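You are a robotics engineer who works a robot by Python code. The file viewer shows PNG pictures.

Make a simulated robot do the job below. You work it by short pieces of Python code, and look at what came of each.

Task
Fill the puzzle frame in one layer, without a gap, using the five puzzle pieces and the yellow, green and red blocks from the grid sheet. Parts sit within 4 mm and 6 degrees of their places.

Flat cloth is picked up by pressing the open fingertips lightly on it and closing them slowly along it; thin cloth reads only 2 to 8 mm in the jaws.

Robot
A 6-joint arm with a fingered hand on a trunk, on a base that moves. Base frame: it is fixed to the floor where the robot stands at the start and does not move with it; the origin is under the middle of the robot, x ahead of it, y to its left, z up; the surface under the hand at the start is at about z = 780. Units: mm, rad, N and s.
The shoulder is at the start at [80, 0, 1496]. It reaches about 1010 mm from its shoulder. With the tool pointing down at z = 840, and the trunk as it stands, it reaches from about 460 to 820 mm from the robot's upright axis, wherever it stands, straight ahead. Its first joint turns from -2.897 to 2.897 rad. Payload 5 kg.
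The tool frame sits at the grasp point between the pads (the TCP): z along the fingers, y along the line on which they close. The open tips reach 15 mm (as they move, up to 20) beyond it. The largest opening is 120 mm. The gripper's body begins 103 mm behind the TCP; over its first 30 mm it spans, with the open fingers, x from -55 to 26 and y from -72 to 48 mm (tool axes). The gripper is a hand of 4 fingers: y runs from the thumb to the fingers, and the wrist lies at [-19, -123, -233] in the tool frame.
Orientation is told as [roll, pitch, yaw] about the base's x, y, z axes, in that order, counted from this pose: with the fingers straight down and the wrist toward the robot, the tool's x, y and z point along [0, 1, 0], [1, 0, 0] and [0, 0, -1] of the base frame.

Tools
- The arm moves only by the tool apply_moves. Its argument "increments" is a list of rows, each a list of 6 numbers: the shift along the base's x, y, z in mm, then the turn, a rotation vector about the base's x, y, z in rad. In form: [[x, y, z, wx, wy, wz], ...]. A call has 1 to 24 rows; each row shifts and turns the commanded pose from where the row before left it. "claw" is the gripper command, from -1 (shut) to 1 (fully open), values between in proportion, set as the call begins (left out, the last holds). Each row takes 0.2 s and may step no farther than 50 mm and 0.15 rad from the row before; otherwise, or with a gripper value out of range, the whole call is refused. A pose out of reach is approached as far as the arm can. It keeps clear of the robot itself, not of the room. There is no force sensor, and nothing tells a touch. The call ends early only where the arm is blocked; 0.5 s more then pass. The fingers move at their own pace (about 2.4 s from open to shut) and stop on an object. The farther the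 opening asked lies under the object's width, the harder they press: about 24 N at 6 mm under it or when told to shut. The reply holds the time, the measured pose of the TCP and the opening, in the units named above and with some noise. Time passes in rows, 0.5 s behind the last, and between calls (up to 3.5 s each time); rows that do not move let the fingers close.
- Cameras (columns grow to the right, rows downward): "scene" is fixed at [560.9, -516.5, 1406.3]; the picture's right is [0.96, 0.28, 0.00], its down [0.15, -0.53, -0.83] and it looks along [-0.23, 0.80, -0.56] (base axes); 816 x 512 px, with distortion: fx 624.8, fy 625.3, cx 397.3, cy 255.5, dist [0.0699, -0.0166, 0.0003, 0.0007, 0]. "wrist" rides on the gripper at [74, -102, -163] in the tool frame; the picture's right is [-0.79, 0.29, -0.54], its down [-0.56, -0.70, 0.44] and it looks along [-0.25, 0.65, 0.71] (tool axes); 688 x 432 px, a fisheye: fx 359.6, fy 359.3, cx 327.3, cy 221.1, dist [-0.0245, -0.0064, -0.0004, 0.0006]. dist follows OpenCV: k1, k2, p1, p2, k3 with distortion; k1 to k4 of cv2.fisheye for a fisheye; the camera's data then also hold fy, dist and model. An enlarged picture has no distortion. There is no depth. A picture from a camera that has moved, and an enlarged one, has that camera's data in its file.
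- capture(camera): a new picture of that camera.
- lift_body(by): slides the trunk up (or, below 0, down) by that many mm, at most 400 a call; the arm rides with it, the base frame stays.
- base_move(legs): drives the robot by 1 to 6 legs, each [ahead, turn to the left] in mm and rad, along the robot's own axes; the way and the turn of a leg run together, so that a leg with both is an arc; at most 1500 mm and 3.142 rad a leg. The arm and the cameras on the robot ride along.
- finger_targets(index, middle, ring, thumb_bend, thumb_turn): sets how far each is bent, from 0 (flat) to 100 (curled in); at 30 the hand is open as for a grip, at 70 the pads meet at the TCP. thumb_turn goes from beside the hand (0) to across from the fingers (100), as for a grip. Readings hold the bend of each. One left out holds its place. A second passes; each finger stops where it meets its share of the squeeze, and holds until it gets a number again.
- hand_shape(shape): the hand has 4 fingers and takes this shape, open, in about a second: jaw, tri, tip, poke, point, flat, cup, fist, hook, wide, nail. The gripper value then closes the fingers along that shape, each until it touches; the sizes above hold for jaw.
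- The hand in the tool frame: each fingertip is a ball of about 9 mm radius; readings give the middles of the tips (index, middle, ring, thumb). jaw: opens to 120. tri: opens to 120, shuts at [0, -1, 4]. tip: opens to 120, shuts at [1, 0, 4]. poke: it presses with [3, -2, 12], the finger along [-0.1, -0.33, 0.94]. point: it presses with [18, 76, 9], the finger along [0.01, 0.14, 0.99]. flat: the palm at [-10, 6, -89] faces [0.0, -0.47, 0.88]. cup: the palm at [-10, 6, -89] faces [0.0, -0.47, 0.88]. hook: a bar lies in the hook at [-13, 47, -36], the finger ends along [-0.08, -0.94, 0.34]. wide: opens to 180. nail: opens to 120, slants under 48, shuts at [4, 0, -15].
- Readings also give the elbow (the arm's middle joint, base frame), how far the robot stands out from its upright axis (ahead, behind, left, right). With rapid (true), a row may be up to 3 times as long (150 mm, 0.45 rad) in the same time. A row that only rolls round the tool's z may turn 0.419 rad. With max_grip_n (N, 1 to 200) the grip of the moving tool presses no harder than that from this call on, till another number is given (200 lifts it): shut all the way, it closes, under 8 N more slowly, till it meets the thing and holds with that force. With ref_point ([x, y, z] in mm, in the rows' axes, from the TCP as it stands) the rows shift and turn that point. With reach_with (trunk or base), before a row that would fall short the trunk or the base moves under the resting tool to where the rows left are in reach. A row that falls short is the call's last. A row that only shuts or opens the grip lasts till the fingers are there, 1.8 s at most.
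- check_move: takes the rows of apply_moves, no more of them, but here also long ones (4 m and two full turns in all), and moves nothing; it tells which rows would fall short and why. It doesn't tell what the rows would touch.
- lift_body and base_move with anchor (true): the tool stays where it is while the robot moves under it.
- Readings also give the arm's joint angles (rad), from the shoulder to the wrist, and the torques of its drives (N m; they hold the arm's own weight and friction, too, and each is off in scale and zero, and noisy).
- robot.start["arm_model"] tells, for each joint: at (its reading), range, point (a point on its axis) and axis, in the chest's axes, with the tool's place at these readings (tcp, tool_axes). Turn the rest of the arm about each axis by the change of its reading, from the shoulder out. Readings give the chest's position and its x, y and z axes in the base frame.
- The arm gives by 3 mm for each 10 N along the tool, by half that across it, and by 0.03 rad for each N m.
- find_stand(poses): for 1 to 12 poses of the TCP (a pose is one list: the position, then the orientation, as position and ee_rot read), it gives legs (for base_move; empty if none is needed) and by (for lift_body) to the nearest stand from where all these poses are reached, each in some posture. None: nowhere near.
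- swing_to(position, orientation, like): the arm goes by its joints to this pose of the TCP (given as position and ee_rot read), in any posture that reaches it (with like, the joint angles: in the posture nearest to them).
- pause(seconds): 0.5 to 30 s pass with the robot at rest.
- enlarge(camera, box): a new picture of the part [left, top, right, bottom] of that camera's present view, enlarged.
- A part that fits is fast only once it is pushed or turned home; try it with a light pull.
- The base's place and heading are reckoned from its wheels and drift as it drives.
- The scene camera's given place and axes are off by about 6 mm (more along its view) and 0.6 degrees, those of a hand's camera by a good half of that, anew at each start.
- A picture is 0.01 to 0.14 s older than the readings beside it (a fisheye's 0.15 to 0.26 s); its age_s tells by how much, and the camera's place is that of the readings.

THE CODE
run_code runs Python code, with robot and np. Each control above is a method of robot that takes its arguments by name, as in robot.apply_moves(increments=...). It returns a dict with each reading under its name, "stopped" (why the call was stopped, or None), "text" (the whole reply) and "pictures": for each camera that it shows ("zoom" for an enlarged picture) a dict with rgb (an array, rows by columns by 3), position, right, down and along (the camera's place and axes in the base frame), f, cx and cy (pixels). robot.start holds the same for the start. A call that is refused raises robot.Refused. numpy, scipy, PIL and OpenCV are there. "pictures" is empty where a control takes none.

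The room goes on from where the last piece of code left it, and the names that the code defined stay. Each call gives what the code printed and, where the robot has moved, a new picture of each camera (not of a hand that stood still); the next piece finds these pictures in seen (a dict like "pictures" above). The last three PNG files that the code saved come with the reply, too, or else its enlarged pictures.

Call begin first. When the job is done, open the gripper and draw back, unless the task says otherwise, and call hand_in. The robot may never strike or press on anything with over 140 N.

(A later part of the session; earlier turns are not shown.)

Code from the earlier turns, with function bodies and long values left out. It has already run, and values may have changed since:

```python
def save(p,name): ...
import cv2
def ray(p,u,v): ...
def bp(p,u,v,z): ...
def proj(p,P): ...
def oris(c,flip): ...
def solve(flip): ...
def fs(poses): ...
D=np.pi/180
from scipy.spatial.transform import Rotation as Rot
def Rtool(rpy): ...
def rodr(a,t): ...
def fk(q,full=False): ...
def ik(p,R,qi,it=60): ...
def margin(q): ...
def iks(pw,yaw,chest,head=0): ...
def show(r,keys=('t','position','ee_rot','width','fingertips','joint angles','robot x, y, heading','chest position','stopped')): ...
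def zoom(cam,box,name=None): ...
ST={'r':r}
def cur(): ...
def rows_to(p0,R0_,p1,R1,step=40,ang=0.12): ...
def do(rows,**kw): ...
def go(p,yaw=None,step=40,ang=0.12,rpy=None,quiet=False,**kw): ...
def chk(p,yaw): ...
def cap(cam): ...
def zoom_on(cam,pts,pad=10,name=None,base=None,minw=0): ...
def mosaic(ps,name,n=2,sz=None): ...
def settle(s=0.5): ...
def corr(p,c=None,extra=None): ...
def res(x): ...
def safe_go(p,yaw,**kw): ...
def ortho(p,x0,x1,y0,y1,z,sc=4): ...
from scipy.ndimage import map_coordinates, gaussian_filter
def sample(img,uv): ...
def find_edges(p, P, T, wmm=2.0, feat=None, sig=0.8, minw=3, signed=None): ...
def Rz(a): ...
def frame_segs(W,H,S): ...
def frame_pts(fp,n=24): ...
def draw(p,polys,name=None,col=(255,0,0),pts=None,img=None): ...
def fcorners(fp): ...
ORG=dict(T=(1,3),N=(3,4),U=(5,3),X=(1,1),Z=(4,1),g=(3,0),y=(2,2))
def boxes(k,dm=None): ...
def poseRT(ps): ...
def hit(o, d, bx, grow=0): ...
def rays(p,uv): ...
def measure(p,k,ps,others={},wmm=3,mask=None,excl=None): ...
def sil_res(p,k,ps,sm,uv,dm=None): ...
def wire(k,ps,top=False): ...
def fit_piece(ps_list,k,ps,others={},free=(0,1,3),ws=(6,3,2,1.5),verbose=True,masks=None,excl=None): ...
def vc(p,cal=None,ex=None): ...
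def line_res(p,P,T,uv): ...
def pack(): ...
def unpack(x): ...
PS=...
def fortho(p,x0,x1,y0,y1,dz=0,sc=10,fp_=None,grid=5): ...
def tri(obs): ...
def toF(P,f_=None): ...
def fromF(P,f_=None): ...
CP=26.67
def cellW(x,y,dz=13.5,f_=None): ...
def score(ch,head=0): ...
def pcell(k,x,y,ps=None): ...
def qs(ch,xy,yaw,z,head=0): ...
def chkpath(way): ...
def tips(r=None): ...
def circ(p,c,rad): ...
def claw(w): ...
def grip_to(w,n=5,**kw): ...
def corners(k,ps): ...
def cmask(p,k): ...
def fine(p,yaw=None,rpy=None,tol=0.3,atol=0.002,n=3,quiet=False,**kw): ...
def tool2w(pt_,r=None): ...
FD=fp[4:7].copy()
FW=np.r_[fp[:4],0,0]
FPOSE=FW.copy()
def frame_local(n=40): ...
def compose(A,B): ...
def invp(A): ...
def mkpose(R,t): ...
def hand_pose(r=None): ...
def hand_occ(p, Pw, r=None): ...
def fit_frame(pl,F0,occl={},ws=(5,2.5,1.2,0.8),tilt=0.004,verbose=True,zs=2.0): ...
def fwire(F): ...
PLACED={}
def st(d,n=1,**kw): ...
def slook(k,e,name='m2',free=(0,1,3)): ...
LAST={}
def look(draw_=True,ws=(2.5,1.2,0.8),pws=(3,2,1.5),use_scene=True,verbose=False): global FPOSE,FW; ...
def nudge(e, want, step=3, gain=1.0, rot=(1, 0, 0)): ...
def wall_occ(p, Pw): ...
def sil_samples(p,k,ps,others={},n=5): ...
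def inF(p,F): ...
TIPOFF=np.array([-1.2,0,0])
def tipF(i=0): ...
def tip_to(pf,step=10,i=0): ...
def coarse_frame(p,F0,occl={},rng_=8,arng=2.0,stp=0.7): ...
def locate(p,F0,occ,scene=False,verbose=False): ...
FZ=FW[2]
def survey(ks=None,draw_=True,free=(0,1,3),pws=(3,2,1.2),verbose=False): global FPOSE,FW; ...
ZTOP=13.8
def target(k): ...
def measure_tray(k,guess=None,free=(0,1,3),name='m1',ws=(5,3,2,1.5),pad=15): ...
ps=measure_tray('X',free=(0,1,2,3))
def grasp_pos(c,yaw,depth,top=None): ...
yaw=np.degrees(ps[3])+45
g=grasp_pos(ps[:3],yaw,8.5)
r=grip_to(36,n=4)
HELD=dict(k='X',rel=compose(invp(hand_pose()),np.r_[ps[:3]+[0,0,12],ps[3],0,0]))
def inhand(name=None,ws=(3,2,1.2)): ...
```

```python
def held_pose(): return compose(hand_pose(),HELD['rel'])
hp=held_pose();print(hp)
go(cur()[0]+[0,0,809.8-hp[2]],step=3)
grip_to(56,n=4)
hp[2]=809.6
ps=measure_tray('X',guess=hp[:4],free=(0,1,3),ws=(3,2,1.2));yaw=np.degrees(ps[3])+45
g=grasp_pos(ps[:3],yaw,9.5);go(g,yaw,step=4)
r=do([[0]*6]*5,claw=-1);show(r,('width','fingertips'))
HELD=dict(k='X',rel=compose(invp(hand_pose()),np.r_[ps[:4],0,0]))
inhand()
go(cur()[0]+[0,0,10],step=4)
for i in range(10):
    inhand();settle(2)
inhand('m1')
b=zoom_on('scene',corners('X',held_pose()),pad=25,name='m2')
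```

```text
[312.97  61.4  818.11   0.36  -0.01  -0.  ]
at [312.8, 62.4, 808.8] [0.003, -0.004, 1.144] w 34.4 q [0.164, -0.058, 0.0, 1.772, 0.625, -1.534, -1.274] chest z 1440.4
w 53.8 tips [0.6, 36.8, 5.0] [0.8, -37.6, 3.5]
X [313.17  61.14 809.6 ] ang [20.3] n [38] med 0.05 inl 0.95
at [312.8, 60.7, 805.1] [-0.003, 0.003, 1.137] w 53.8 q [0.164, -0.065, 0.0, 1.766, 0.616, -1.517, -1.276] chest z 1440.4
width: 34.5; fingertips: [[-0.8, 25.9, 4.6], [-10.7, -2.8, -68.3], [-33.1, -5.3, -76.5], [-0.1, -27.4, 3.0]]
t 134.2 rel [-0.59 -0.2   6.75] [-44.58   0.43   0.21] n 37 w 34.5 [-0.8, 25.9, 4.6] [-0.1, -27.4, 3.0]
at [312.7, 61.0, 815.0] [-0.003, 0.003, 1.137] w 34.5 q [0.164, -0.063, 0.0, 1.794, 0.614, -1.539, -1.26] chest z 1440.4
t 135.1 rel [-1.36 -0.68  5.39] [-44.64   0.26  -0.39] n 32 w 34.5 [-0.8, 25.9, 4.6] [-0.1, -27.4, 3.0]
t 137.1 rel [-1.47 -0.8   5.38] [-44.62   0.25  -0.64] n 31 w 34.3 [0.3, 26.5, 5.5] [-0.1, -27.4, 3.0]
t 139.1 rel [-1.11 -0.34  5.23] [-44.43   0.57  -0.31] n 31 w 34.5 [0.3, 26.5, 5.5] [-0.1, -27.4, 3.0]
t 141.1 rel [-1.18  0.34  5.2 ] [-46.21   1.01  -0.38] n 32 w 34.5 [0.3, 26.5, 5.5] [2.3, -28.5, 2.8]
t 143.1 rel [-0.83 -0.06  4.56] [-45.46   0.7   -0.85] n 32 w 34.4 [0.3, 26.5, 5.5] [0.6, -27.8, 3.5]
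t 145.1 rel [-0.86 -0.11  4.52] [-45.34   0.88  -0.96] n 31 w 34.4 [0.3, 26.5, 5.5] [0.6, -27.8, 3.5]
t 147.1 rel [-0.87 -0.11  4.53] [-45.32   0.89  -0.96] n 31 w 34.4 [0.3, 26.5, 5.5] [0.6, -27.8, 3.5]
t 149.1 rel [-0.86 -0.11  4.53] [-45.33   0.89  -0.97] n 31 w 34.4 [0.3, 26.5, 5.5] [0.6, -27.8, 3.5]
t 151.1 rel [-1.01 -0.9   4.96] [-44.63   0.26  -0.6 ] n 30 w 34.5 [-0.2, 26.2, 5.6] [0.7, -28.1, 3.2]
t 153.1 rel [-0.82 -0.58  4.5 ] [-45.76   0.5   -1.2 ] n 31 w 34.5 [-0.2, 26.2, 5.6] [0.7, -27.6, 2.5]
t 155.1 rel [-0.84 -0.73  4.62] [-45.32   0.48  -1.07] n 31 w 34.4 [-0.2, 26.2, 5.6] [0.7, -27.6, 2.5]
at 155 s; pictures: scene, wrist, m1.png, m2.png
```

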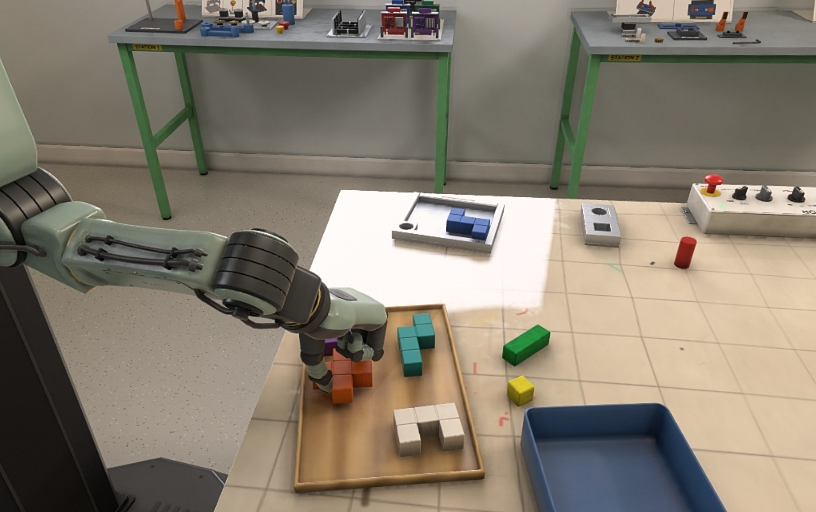

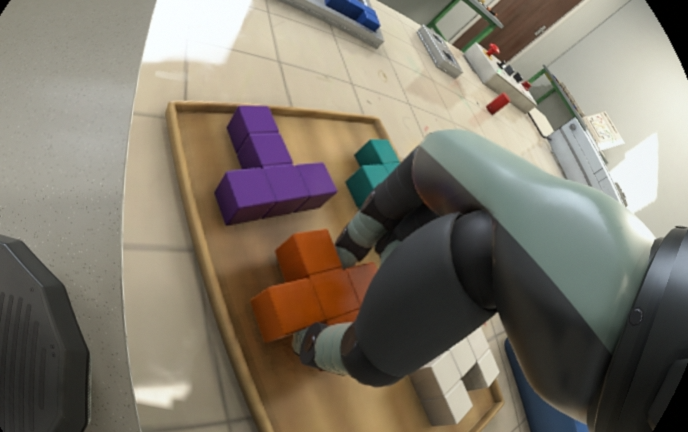

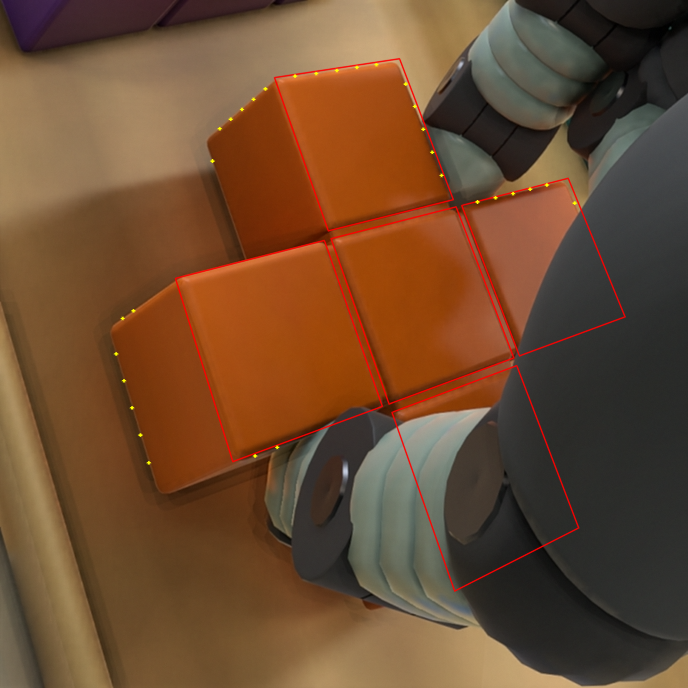

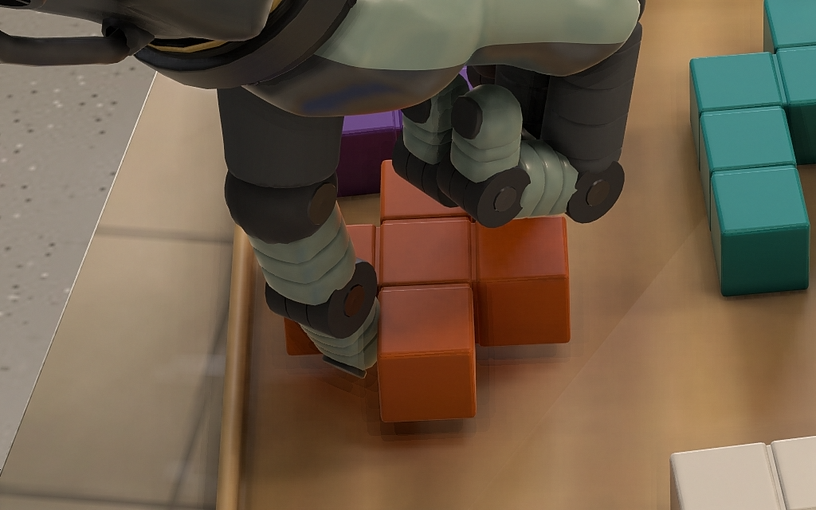

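```python
_cm=cmask
def cmask(p,k):
    if k=='X' and p.get('inF'):
        hsv=cv2.cvtColor(cv2.GaussianBlur(np.ascontiguousarray(p['rgb']).astype(np.uint8),(0,0),0.8),cv2.COLOR_RGB2HSV).astype(int)
        return (hsv[...,0]<16)&(hsv[...,1]>115)&(hsv[...,2]>30)
    return _cm(p,k)
def look(draw_=True,pws=(3,2,1.2),verbose=False,use_scene=True):
    global FPOSE,FW
    w=cap('wrist');k=HELD['k']
    a=corr(zoom_on('wrist',np.concatenate(fwire(FPOSE)),pad=8,base=w))
    ps=held_pose()
    b=corr(zoom_on('wrist',corners(k,ps),pad=14,base=w))
    F=locate(a,FPOSE,dict(PLACED,**{k:compose(invp(FPOSE),ps)}),verbose=verbose);FPOSE=F
    pf=compose(invp(F),ps);views=[inF(b,F)]
    pf,M=fit_piece(views,k,pf,PLACED,free=range(6),ws=pws,verbose=verbose)
    e1=pf-target(k)
    if use_scene:
        c=corr(zoom_on('scene',np.r_[corners(k,compose(FW,pf)),np.concatenate(fwire(FW))],pad=6))
        F2=locate(c,np.r_[FW[:2],FZ,FW[3:]],dict(PLACED,**{k:pf}),scene=True,verbose=verbose)
        if np.abs((F2-FW)[:2]).max()>0.4: print('  frame shift in scene',(F2-FW)[:2])
        FW=F2;views.append(inF(c,F2))
        pf,M=fit_piece(views,k,pf,PLACED,free=range(6),ws=(2.5,1.5,1.0),verbose=verbose)
    HELD['rel']=compose(invp(hand_pose()),compose(F,pf));e=pf-target(k);LAST['pf']=pf
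    print('t',ST['r']['t'],'err',e[:3],'deg',np.degrees(e[3:]),'| wrist',e1[:3],'| relz %.1f'%HELD['rel'][2],'w',ST['r']['width'],'n',[len(m[0]) for m in M])
    if draw_:
        ims=[]
        for v,m in zip(views,M):
            im=draw(v,wire(k,pf,True),pts=m[1]);ims.append(draw(v,fwire(np.zeros(6)),img=im,col=(0,255,0)))
        mosaic(ims,'m1')
    return e
def above(k,dz,off=(0,0)):
    hp=compose(compose(FPOSE*[1,1,1,1,0,0],target(k)+[off[0],off[1],dz,0,0,0]),invp(HELD['rel']*[1,1,1,1,0,0]))
    return hp[:3],np.degrees(hp[3])
p_,y_=above('X',42,(0.6,2))
go(cur()[0]+[0,0,45],step=12)
safe_go((350,280,862),55,step=30)
safe_go(p_,y_,step=30);settle()
e=look(verbose=True)
```

```text
at [311.6, 61.1, 859.7] [-0.003, 0.003, 1.137] w 34.4 q [0.164, -0.052, 0.0, 1.916, 0.616, -1.648, -1.183] chest z 1440.4
at [350.8, 281.3, 861.9] [0.004, -0.001, 0.962] w 34.4 q [-0.429, 0.073, 0.0, 1.778, 0.33, -1.293, -0.534] chest z 1440.4
at [320.1, 507.6, 850.6] [-0.005, -0.002, 0.779] w 34.2 q [-0.913, 0.344, 0.0, 1.381, -0.096, -1.082, 0.148] chest z 1440.4
  locate wrist [10  6 22 40  8  7] [264.68 450.66 800.52] [-0.75 -0.07 -0.13]
X [54.02 55.67 57.97] ang [0.29 0.05 0.75] n [43] med 0.03 inl 0.96
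  locate scene [34 40 21 26  8  4] [266.43 452.21 800.25] [-0.51 -0.05  0.  ]
X [53.85 55.63 58.14] ang [0.26 0.03 0.46] n [43, 42] med 0.04 inl 0.96
t 161.1 err [-0.15  1.63 44.34] deg [0.26 0.03 0.46] | wrist [ 0.01  1.67 44.17] | relz 7.9 w 34.2 n [43, 42]
at 161 s; pictures: scene, wrist, m1.png
```

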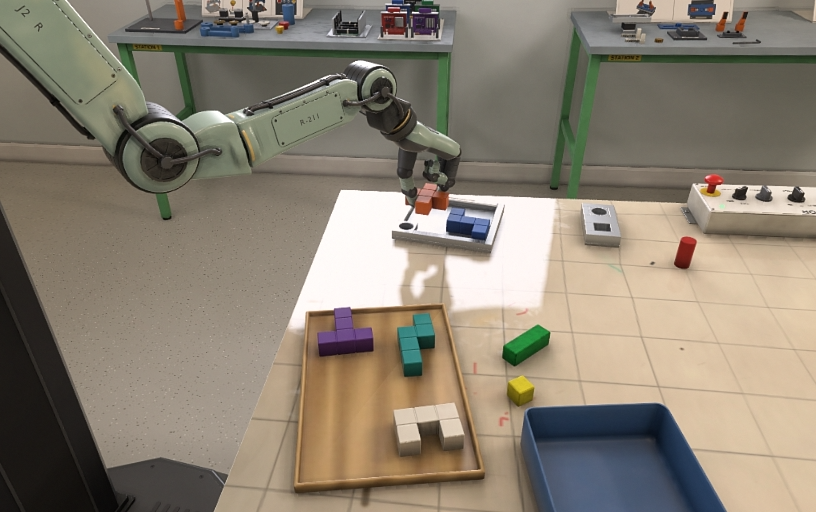

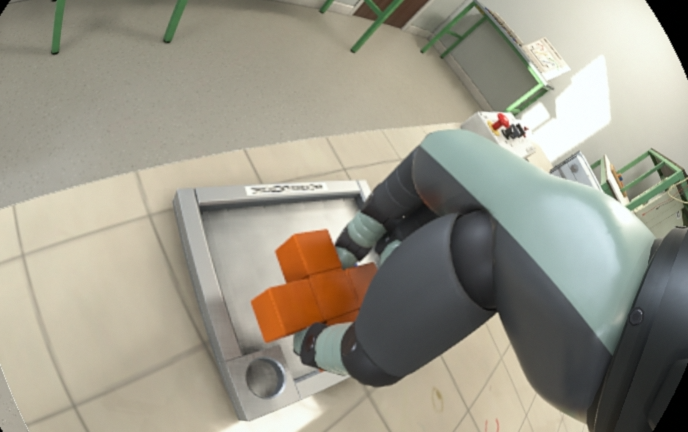

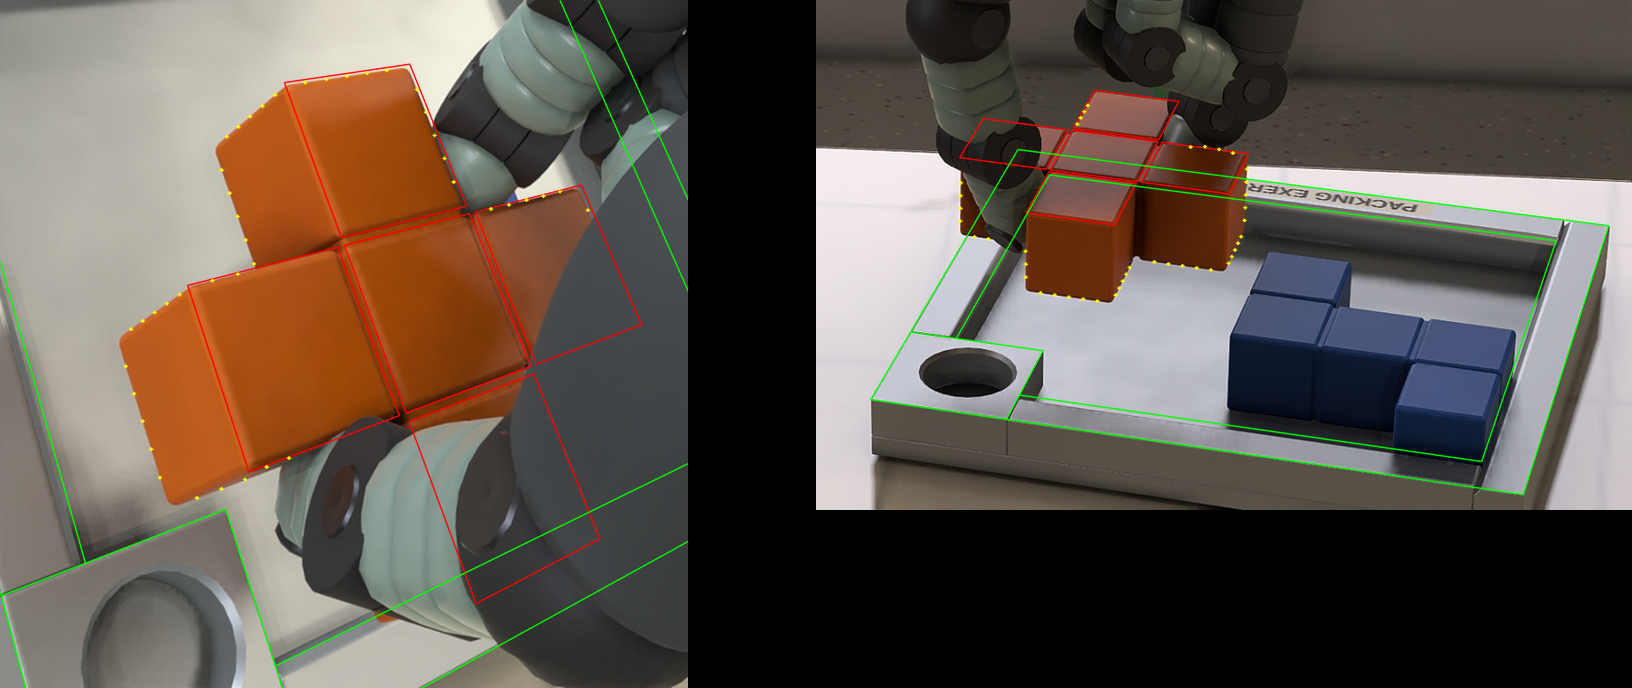

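```python
nudge(e,(0.0,1.8,29,0),step=5);e=look(draw_=False)
nudge(e,(0.3,1.8,21,0));e=look(draw_=False)
nudge(e,(0.7,1.5,15,0));e=look()
```

```text
t 162.2 err [ 0.21  1.44 30.2 ] deg [-0.1   0.49  0.98] | wrist [ 0.24  1.56 30.38] | relz 6.8 w 34.2 n [44, 40]
t 163.5 err [-0.41  1.56 20.87] deg [-0.26  0.33  0.7 ] | wrist [-0.37  1.64 21.01] | relz 7.8 w 34.2 n [44, 40]
t 164.3 err [ 0.95  2.12 14.85] deg [0.28 0.45 0.7 ] | wrist [ 0.63  2.1  15.48] | relz 6.4 w 34.2 n [44, 34]
at 164 s; pictures: scene, wrist, m1.png
```

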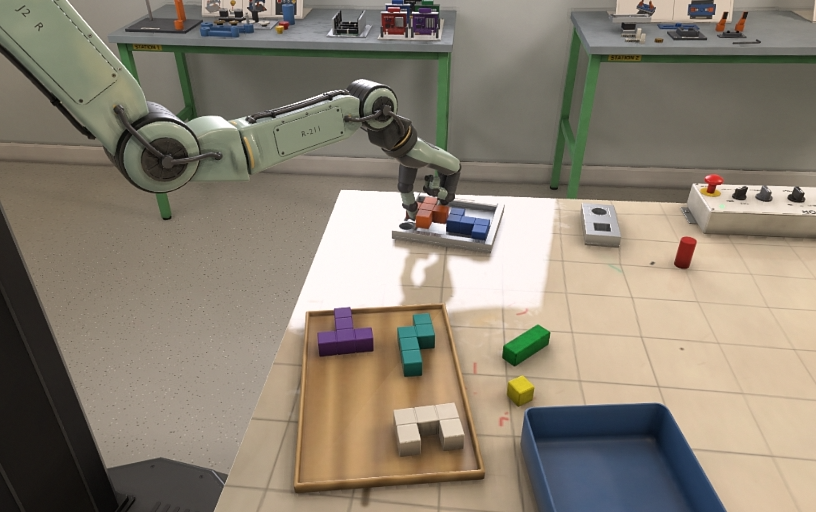

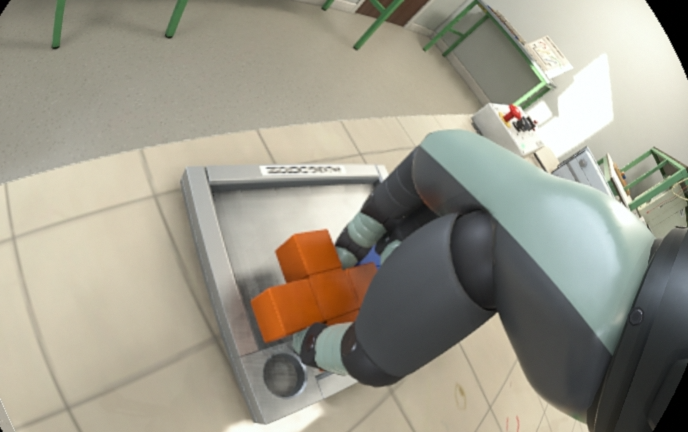

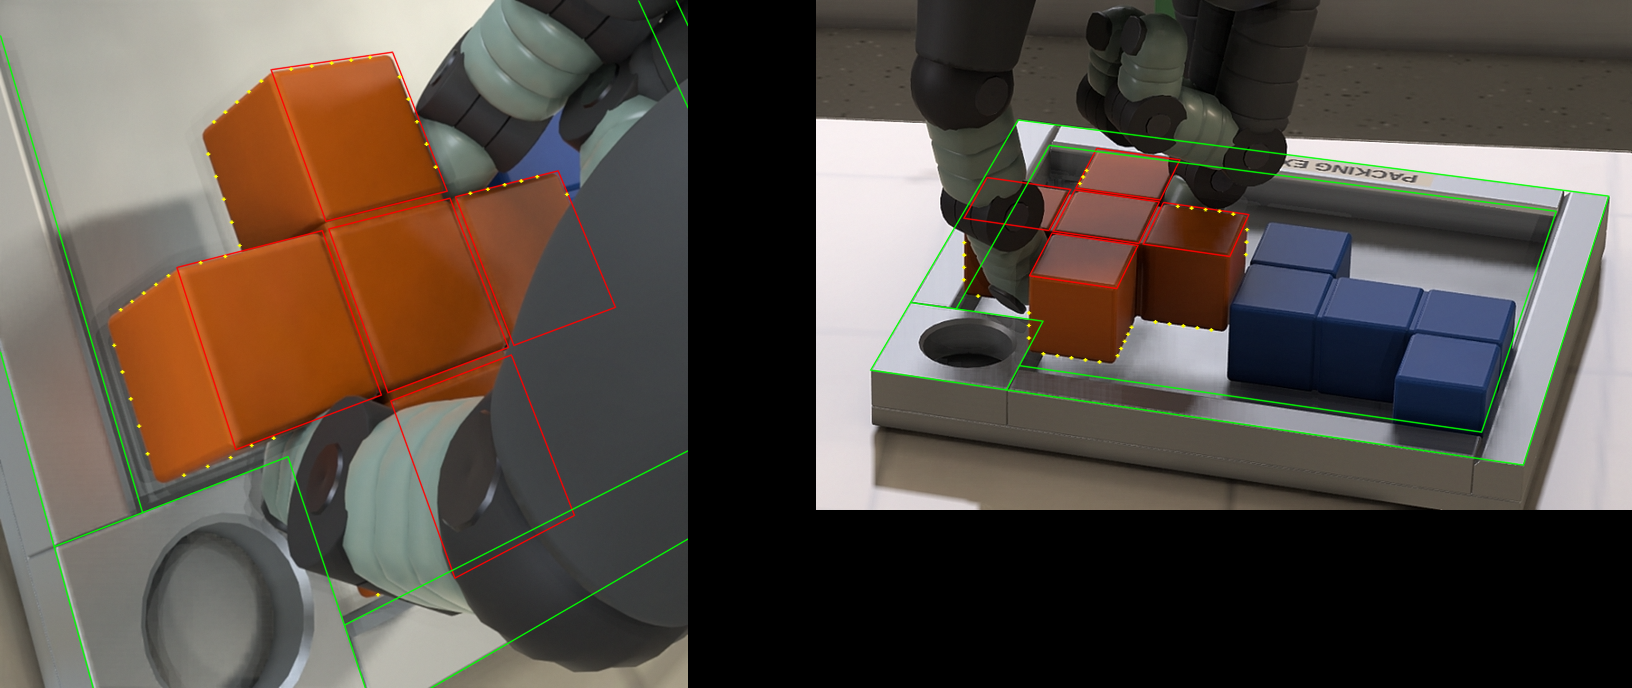

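```python
nudge(e,(0.8,1.2,8.5,0));e=look(draw_=False)
nudge(e,(0.7,-0.2,6.5,0));e=look()
show(ST['r'],('fingertips','position'));print(tipF(3),tipF(0))
```

```text
t 165.1 err [1.72 1.35 8.91] deg [0.2  0.67 1.89] | wrist [1.29 1.46 9.44] | relz 6.5 w 34.2 n [44, 27]
t 165.7 err [0.79 0.53 8.16] deg [-0.4   0.85  1.89] | wrist [0.92 0.93 8.11] | relz 6.5 w 33.9 n [39, 27]
fingertips: [[-0.2, 26.2, 5.6], [-10.7, -2.8, -68.3], [-33.0, -5.3, -76.7], [-0.1, -27.6, 2.6]]; position: [320.9, 506.8, 814.4]
[37.9  34.69 12.82] [76.17 72.52 10.  ]
at 166 s; pictures: scene, wrist, m1.png
```

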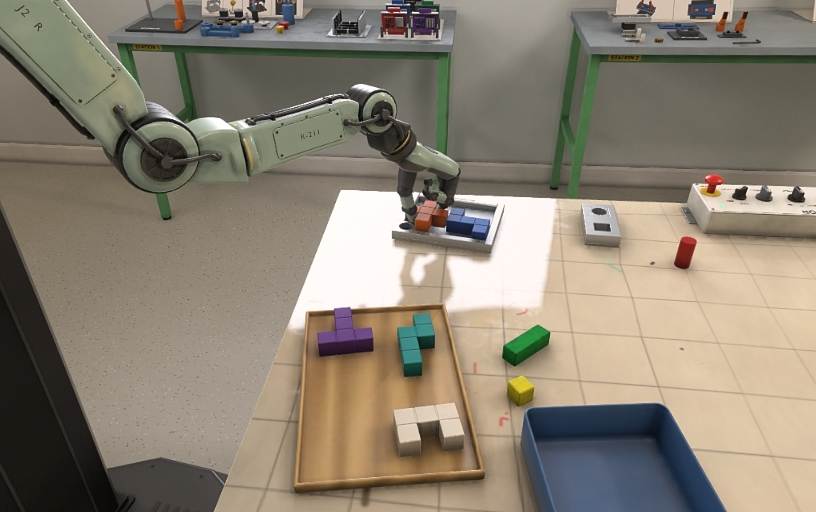

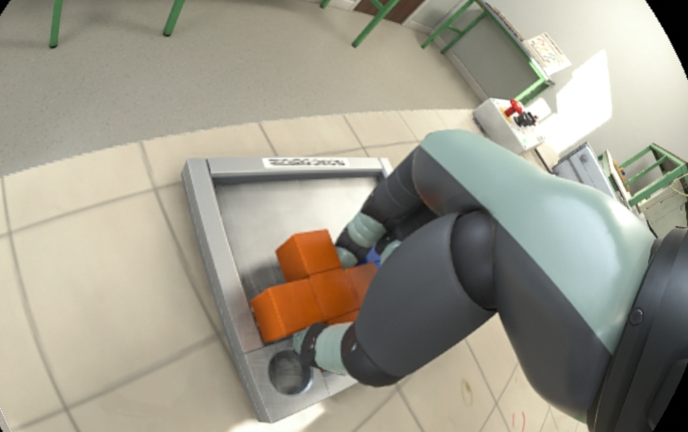

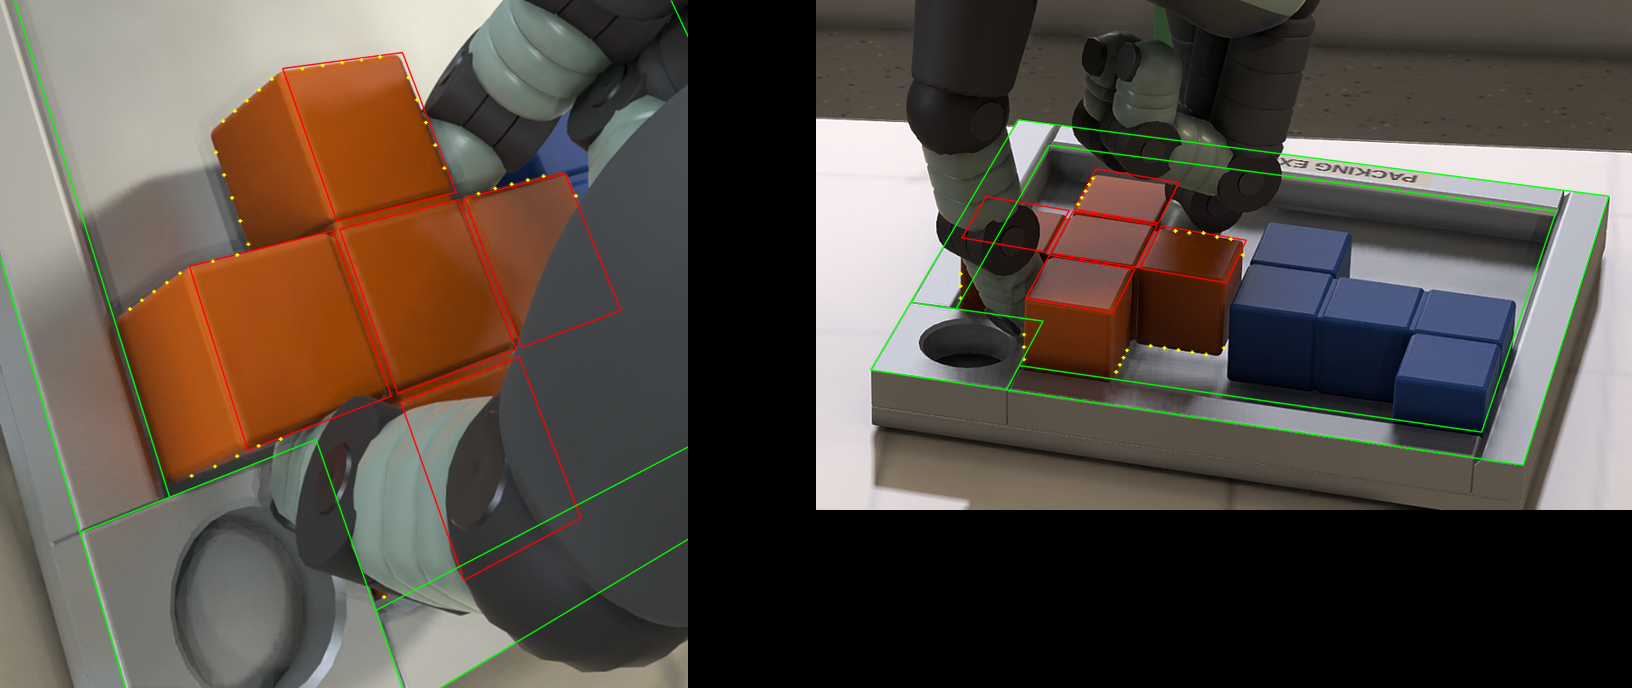

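```python
nudge(e,(0.7,-0.4,8.0,0));e=look(draw_=False)
grip_to(44,n=5)
PLACED['X']=target('X')+[e[0],e[1],0,e[3],0,0];HELD=None
go(cur()[0]+[0,0,20],step=5);go(cur()[0]+[25,0,30],step=15);settle()
survey(free=(0,1,2,3))
```

```text
t 166.4 err [ 0.4  -0.55  7.29] deg [0.12 0.06 0.65] | wrist [ 0.47 -0.43  7.36] | relz 6.1 w 33.9 n [33, 29]
w 40.5 tips [0.1, 28.1, 5.0] [-0.9, -30.4, 3.2]
at [320.5, 504.5, 834.1] [-0.007, -0.001, 0.78] w 38.7 q [-0.909, 0.34, 0.0, 1.333, -0.094, -1.033, 0.148] chest z 1440.4
at [345.8, 505.0, 862.9] [-0.005, 0.001, 0.778] w 41.5 q [-0.871, 0.386, 0.0, 1.351, -0.066, -1.093, 0.101] chest z 1440.4
  Z err [ 0.86 -0.01 -0.13] deg [-0.  0.  0.] n [40, 41]
  X err [-2.55 -1.92  2.36] deg [11.71  0.    0.  ] n [25, 29]
at 172 s; pictures: scene, wrist, m1.png
```

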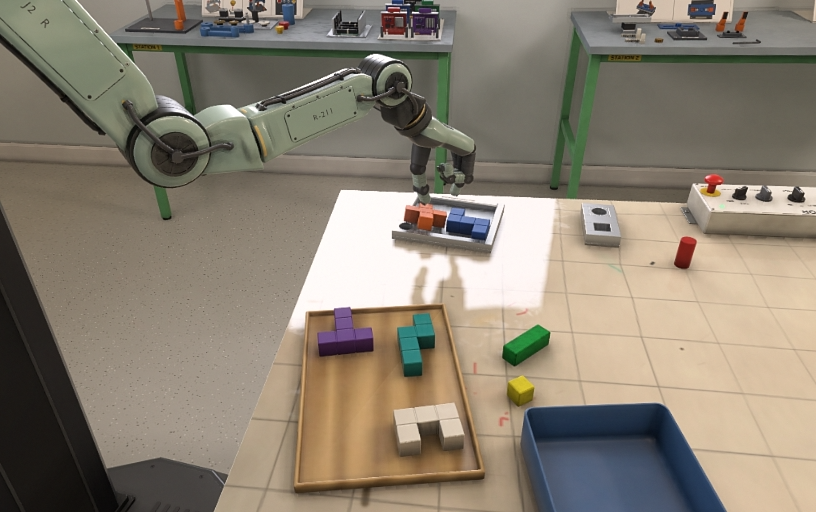

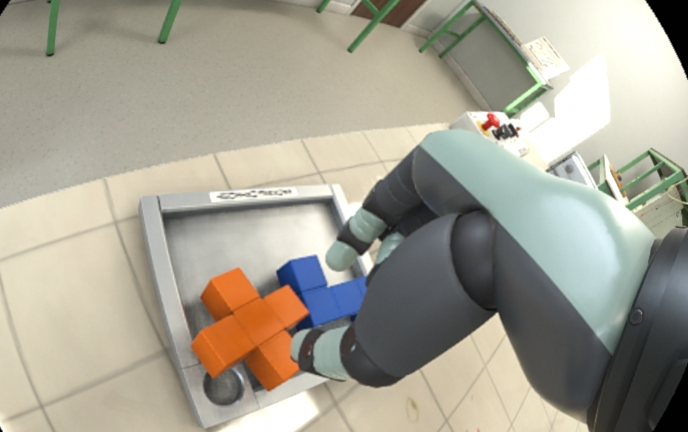

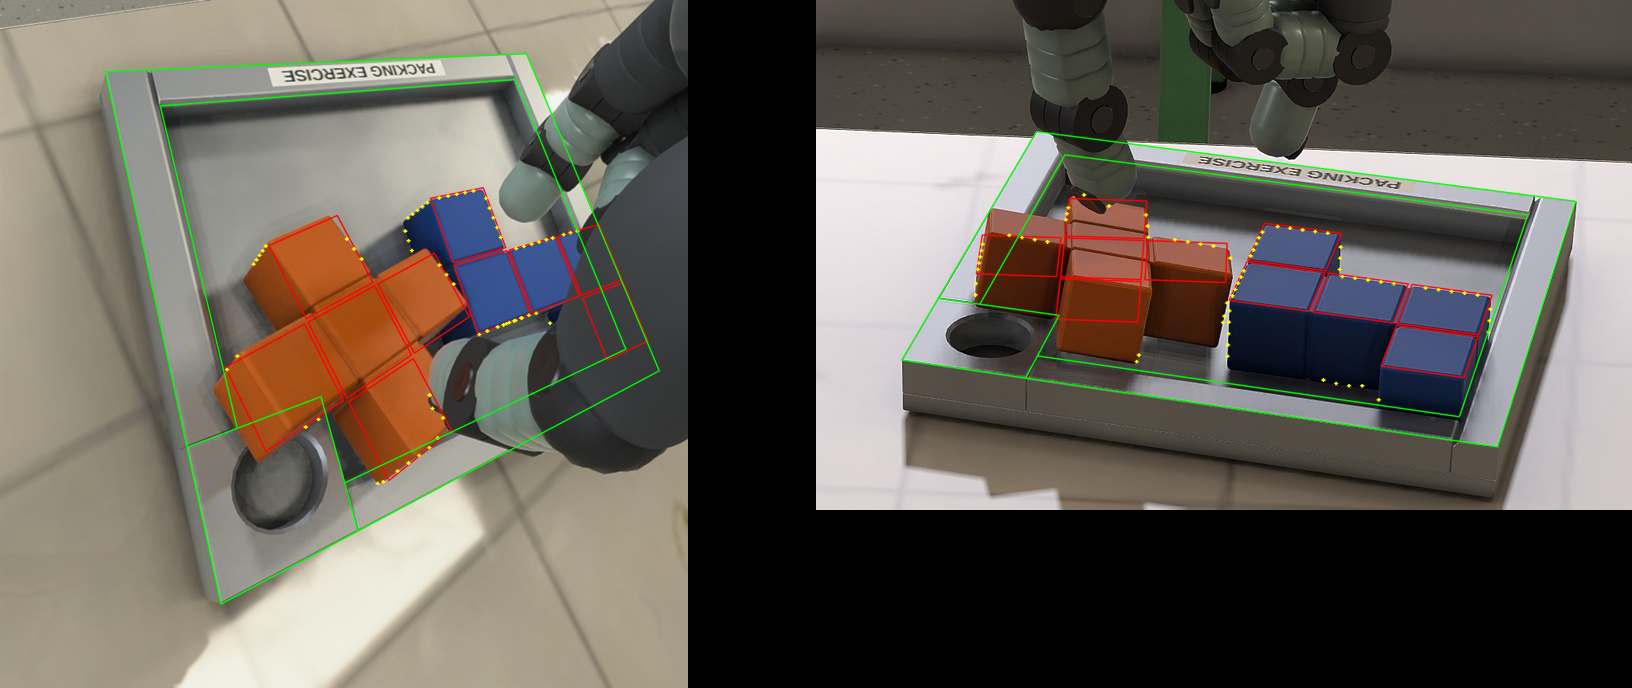

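```python
def views_now():
    global FPOSE,FW
    w=cap('wrist')
    a=corr(zoom_on('wrist',np.concatenate(fwire(FPOSE)),pad=8,base=w))
    FPOSE=locate(a,FPOSE,PLACED)
    c=corr(zoom_on('scene',np.concatenate(fwire(FW)),pad=12))
    FW=locate(c,np.r_[FW[:2],FZ,FW[3:]],PLACED,scene=True)
    return [inF(a,FPOSE),inF(c,FW)]
def overlay(views,name='m1',ks=None,M=None):
    ims=[]
    for i,v in enumerate(views):
        im=draw(v,sum([wire(k,PLACED[k],True) for k in (ks or PLACED)],[]),pts=None if M is None else M[i][1]);ims.append(draw(v,fwire(np.zeros(6)),img=im,col=(0,255,0)))
    mosaic(ims,name)
vs=views_now();best=None
for rx,ry,dz in [(-8,8,8),(-12,12,8),(-5,5,10),(-12,5,8)]:
    ps,M=fit_piece(vs,'X',target('X')+[-1,-1,dz,11*D,rx*D,ry*D],PLACED,free=range(6),ws=(8,5,3,2,1.2))
    sc=sum((np.abs(sil_res(v,'X',ps,*m))<0.4).sum() for v,m in zip(vs,M))
    if best is None or sc>best[0]: best=(sc,ps,M)
PLACED['X']=best[1];print(best[0],best[1]-target('X'));overlay(vs,M=best[2])
```

```text
X [53.16 55.17 21.33] ang [ 13.89 -11.75   7.06] n [65, 57] med 0.06 inl 0.97
X [53.16 55.17 21.33] ang [ 13.89 -11.75   7.06] n [65, 57] med 0.06 inl 0.97
X [53.16 55.17 21.33] ang [ 13.89 -11.75   7.06] n [65, 57] med 0.06 inl 0.97
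X [53.16 55.17 21.33] ang [ 13.89 -11.75   7.06] n [65, 57] med 0.06 inl 0.97
118 [-0.84  1.16  7.53  0.24 -0.21  0.12]
at 172 s; pictures: m1.png
```

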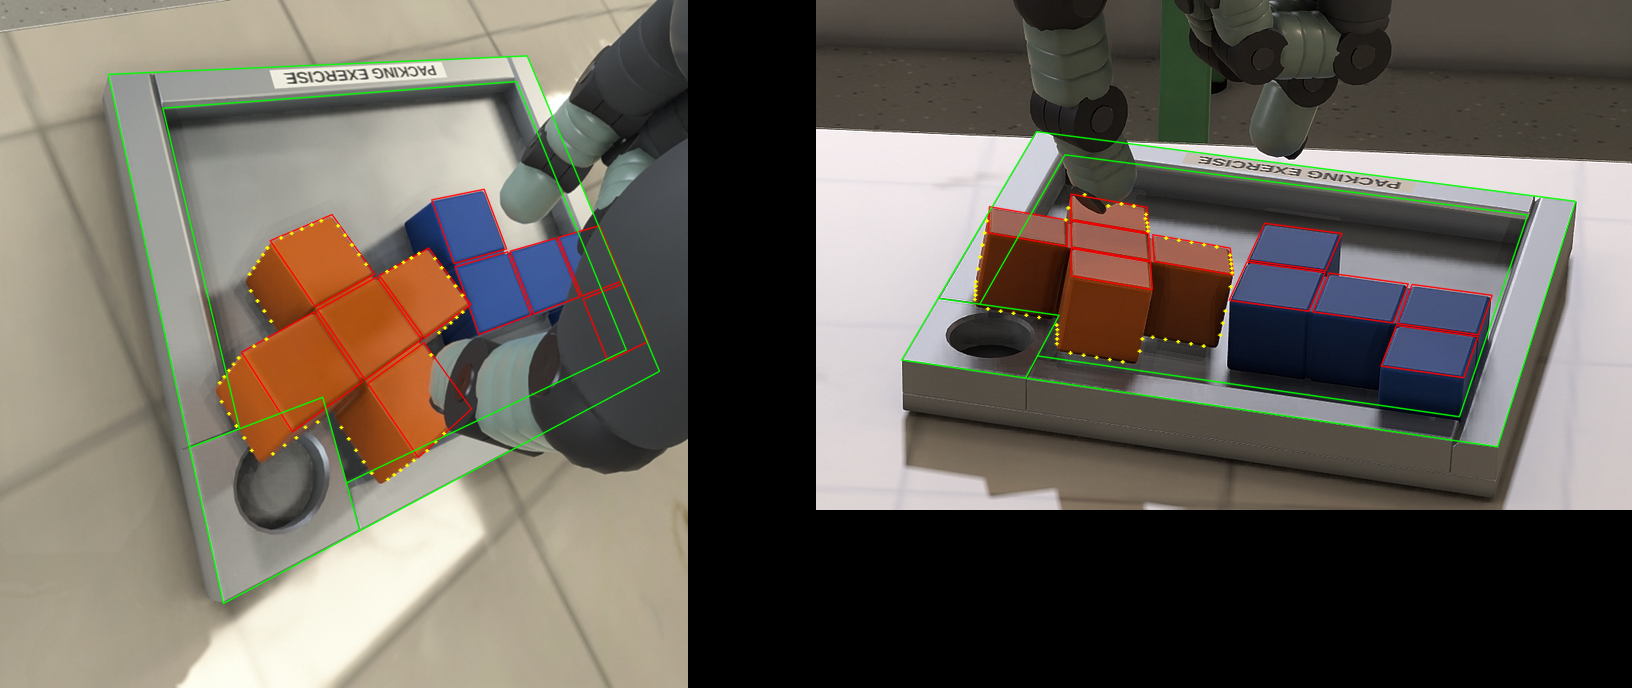

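```python
def rpy_of(hp): return Rot.from_matrix(poseRT(hp)[0]).as_euler('xyz')
def chk6(hp):
    p0,Rc=cur();R1=Rot.from_matrix(poseRT(hp)[0])
    return robot.check_move(increments=[[float(x) for x in np.r_[hp[:3]-p0,(R1*Rc.inv()).as_rotvec()]]])['text'].split('\n')[0]
def go6(hp,**kw):
    t=chk6(hp)
    if not t.startswith('every'): raise RuntimeError(t)
    return go(hp[:3],rpy=rpy_of(hp),**kw)
def hand_for(pfF,rel): return compose(compose(FPOSE,pfF),invp(rel))
grip_to(56,n=5)
rel=np.array([-0.8,-0.8,3.0,-45*D,0,0])
go6(hand_for(PLACED['X'],rel-[0,0,30,0,0,0]),step=10);settle()
vs=views_now();PLACED['X'],M=fit_piece(vs,'X',PLACED['X'],PLACED,free=range(6),ws=(2,1.2))
go6(hand_for(PLACED['X'],rel),step=6);settle()
vs=views_now();PLACED['X'],M=fit_piece(vs,'X',PLACED['X'],PLACED,free=range(6),ws=(2,1.2));overlay(vs,M=M)
r_=compose(invp(hand_pose()),compose(FPOSE,PLACED['X']));print(r_[:3],np.degrees(r_[3:]),tipF(0),tipF(3))
```

```text
w 51.5 tips [-0.3, 37.0, 4.6] [0.2, -37.9, 3.9]
at [320.9, 514.4, 848.1] [0.007, 0.242, 1.016] w 51.5 q [-0.874, 0.543, 0.0, 1.114, 0.063, -1.257, -0.147] chest z 1440.4
X [53.2  55.06 21.43] ang [ 13.64 -11.77   6.94] n [55, 53] med 0.09 inl 0.93
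at [318.8, 507.2, 817.8] [0.019, 0.256, 1.019] w 51.5 q [-0.864, 0.543, 0.0, 1.031, 0.08, -1.192, -0.164] chest z 1440.4
X [53.24 55.19 21.4 ] ang [ 13.83 -11.62   7.16] n [43, 48] med 0.08 inl 0.98
[-1.14 -1.58  1.74] [-44.86   0.61  -0.1 ] [71.68 85.56  6.18] [33.54 23.8  24.66]
at 181 s; pictures: scene, wrist, m1.png
```

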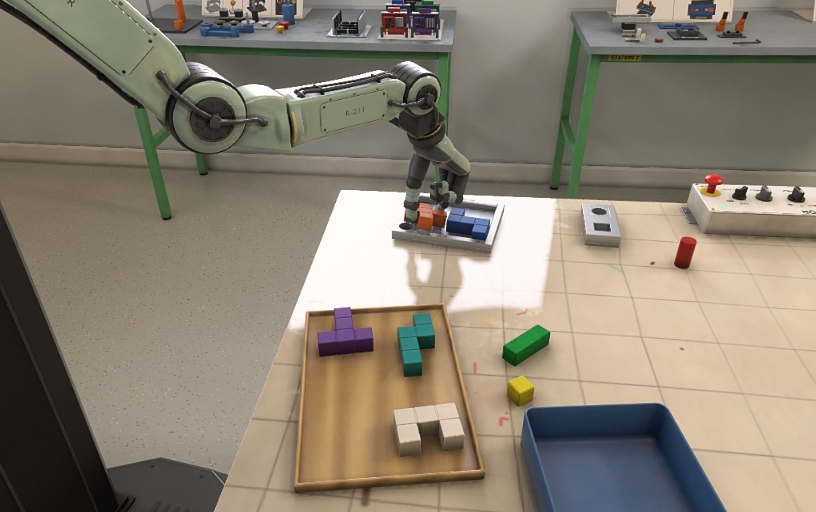

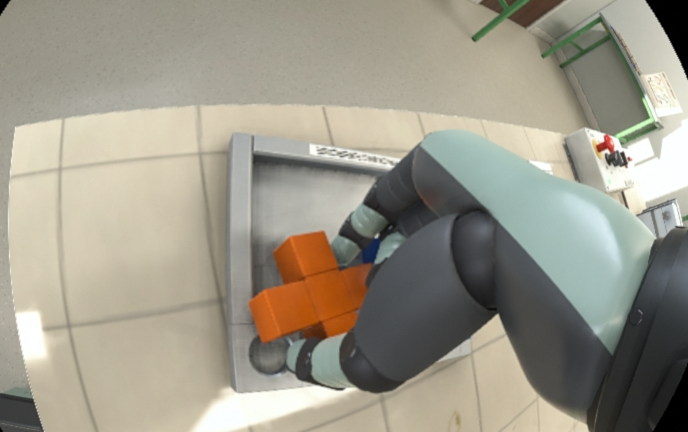

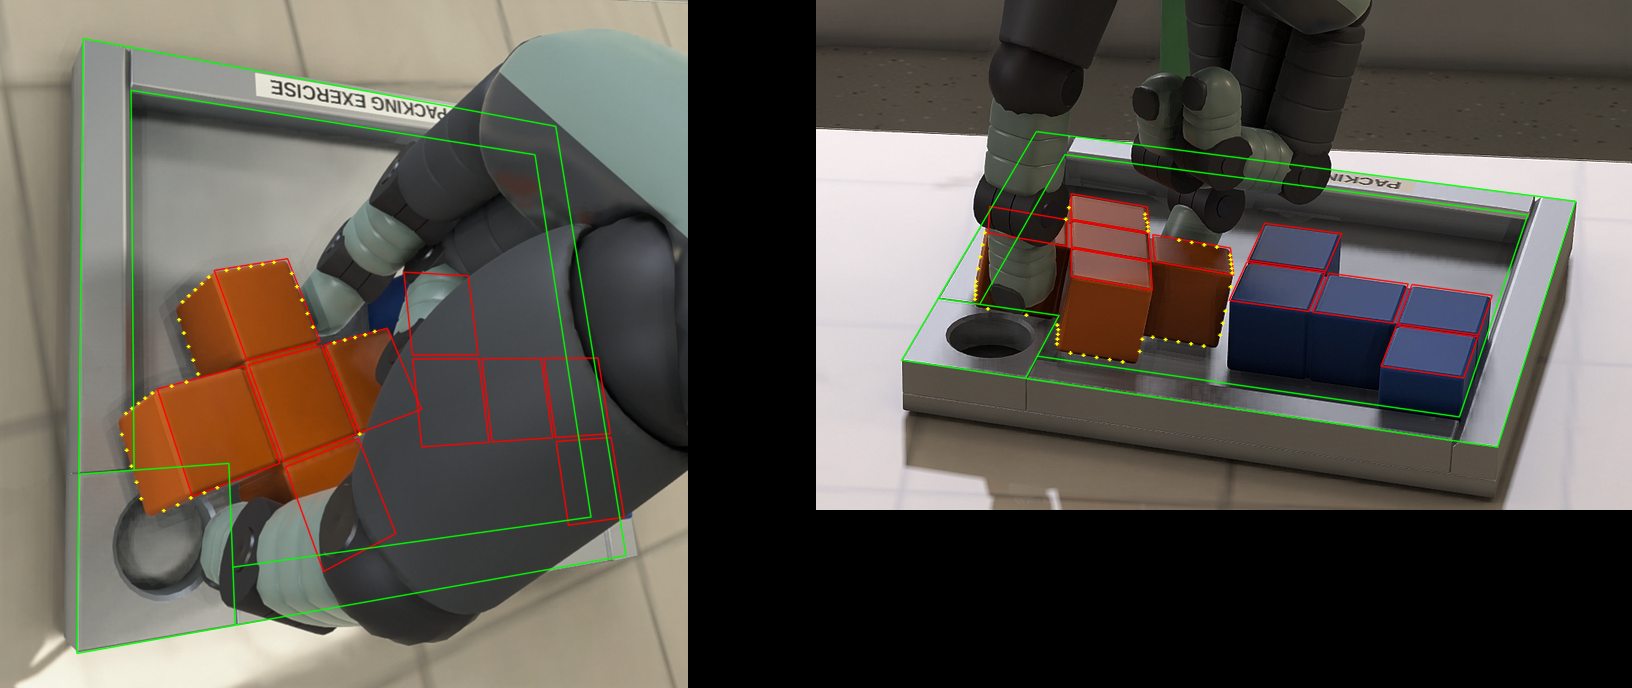

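```python
go(cur()[0]+poseRT(hand_pose())[0]@[0,-0.5,-1.5],step=3)
r=do([[0]*6]*5,claw=-1);show(r,('width','fingertips'))
HELD=dict(k='X',rel=compose(invp(hand_pose()),compose(FPOSE,PLACED.pop('X'))))
inhand()
go(cur()[0]+[0,0,12],step=4);inhand()
go6(hand_for(target('X')+[0.0,2.5,29,0,0,0],HELD['rel']*[1,1,1,1,0,0]),step=5,ang=0.06);settle()
e=look()
```

```text
at [319.6, 506.6, 816.6] [0.019, 0.256, 1.019] w 51.5 q [-0.862, 0.541, 0.0, 1.026, 0.082, -1.185, -0.166] chest z 1440.4
width: 35.2; fingertips: [[1.1, 25.6, 5.2], [-11.0, -3.8, -69.4], [-33.5, -5.9, -75.5], [0.3, -26.9, 3.3]]
t 183.8 rel [-0.78 -0.15  4.7 ] [-43.97  -0.85  -0.37] n 43 w 35.2 [1.1, 25.6, 5.2] [0.3, -26.9, 3.3]
at [320.4, 506.3, 827.4] [0.019, 0.254, 1.019] w 35.2 q [-0.862, 0.538, 0.0, 1.068, 0.08, -1.222, -0.161] chest z 1440.4
t 184.7 rel [-0.24  0.63  6.08] [-43.98  -0.92  -0.21] n 43 w 35.2 [1.1, 25.6, 5.2] [0.3, -26.9, 3.3]
at [320.9, 507.1, 836.6] [0.028, 0.017, 0.754] w 35.2 q [-0.899, 0.353, 0.0, 1.328, -0.073, -1.054, 0.171] chest z 1440.4
t 186.8 err [ 1.12  0.93 28.96] deg [-1.13 -0.04  1.32] | wrist [ 1.44  1.01 28.37] | relz 5.7 w 35.2 n [42, 40]
at 187 s; pictures: scene, wrist, m1.png
```

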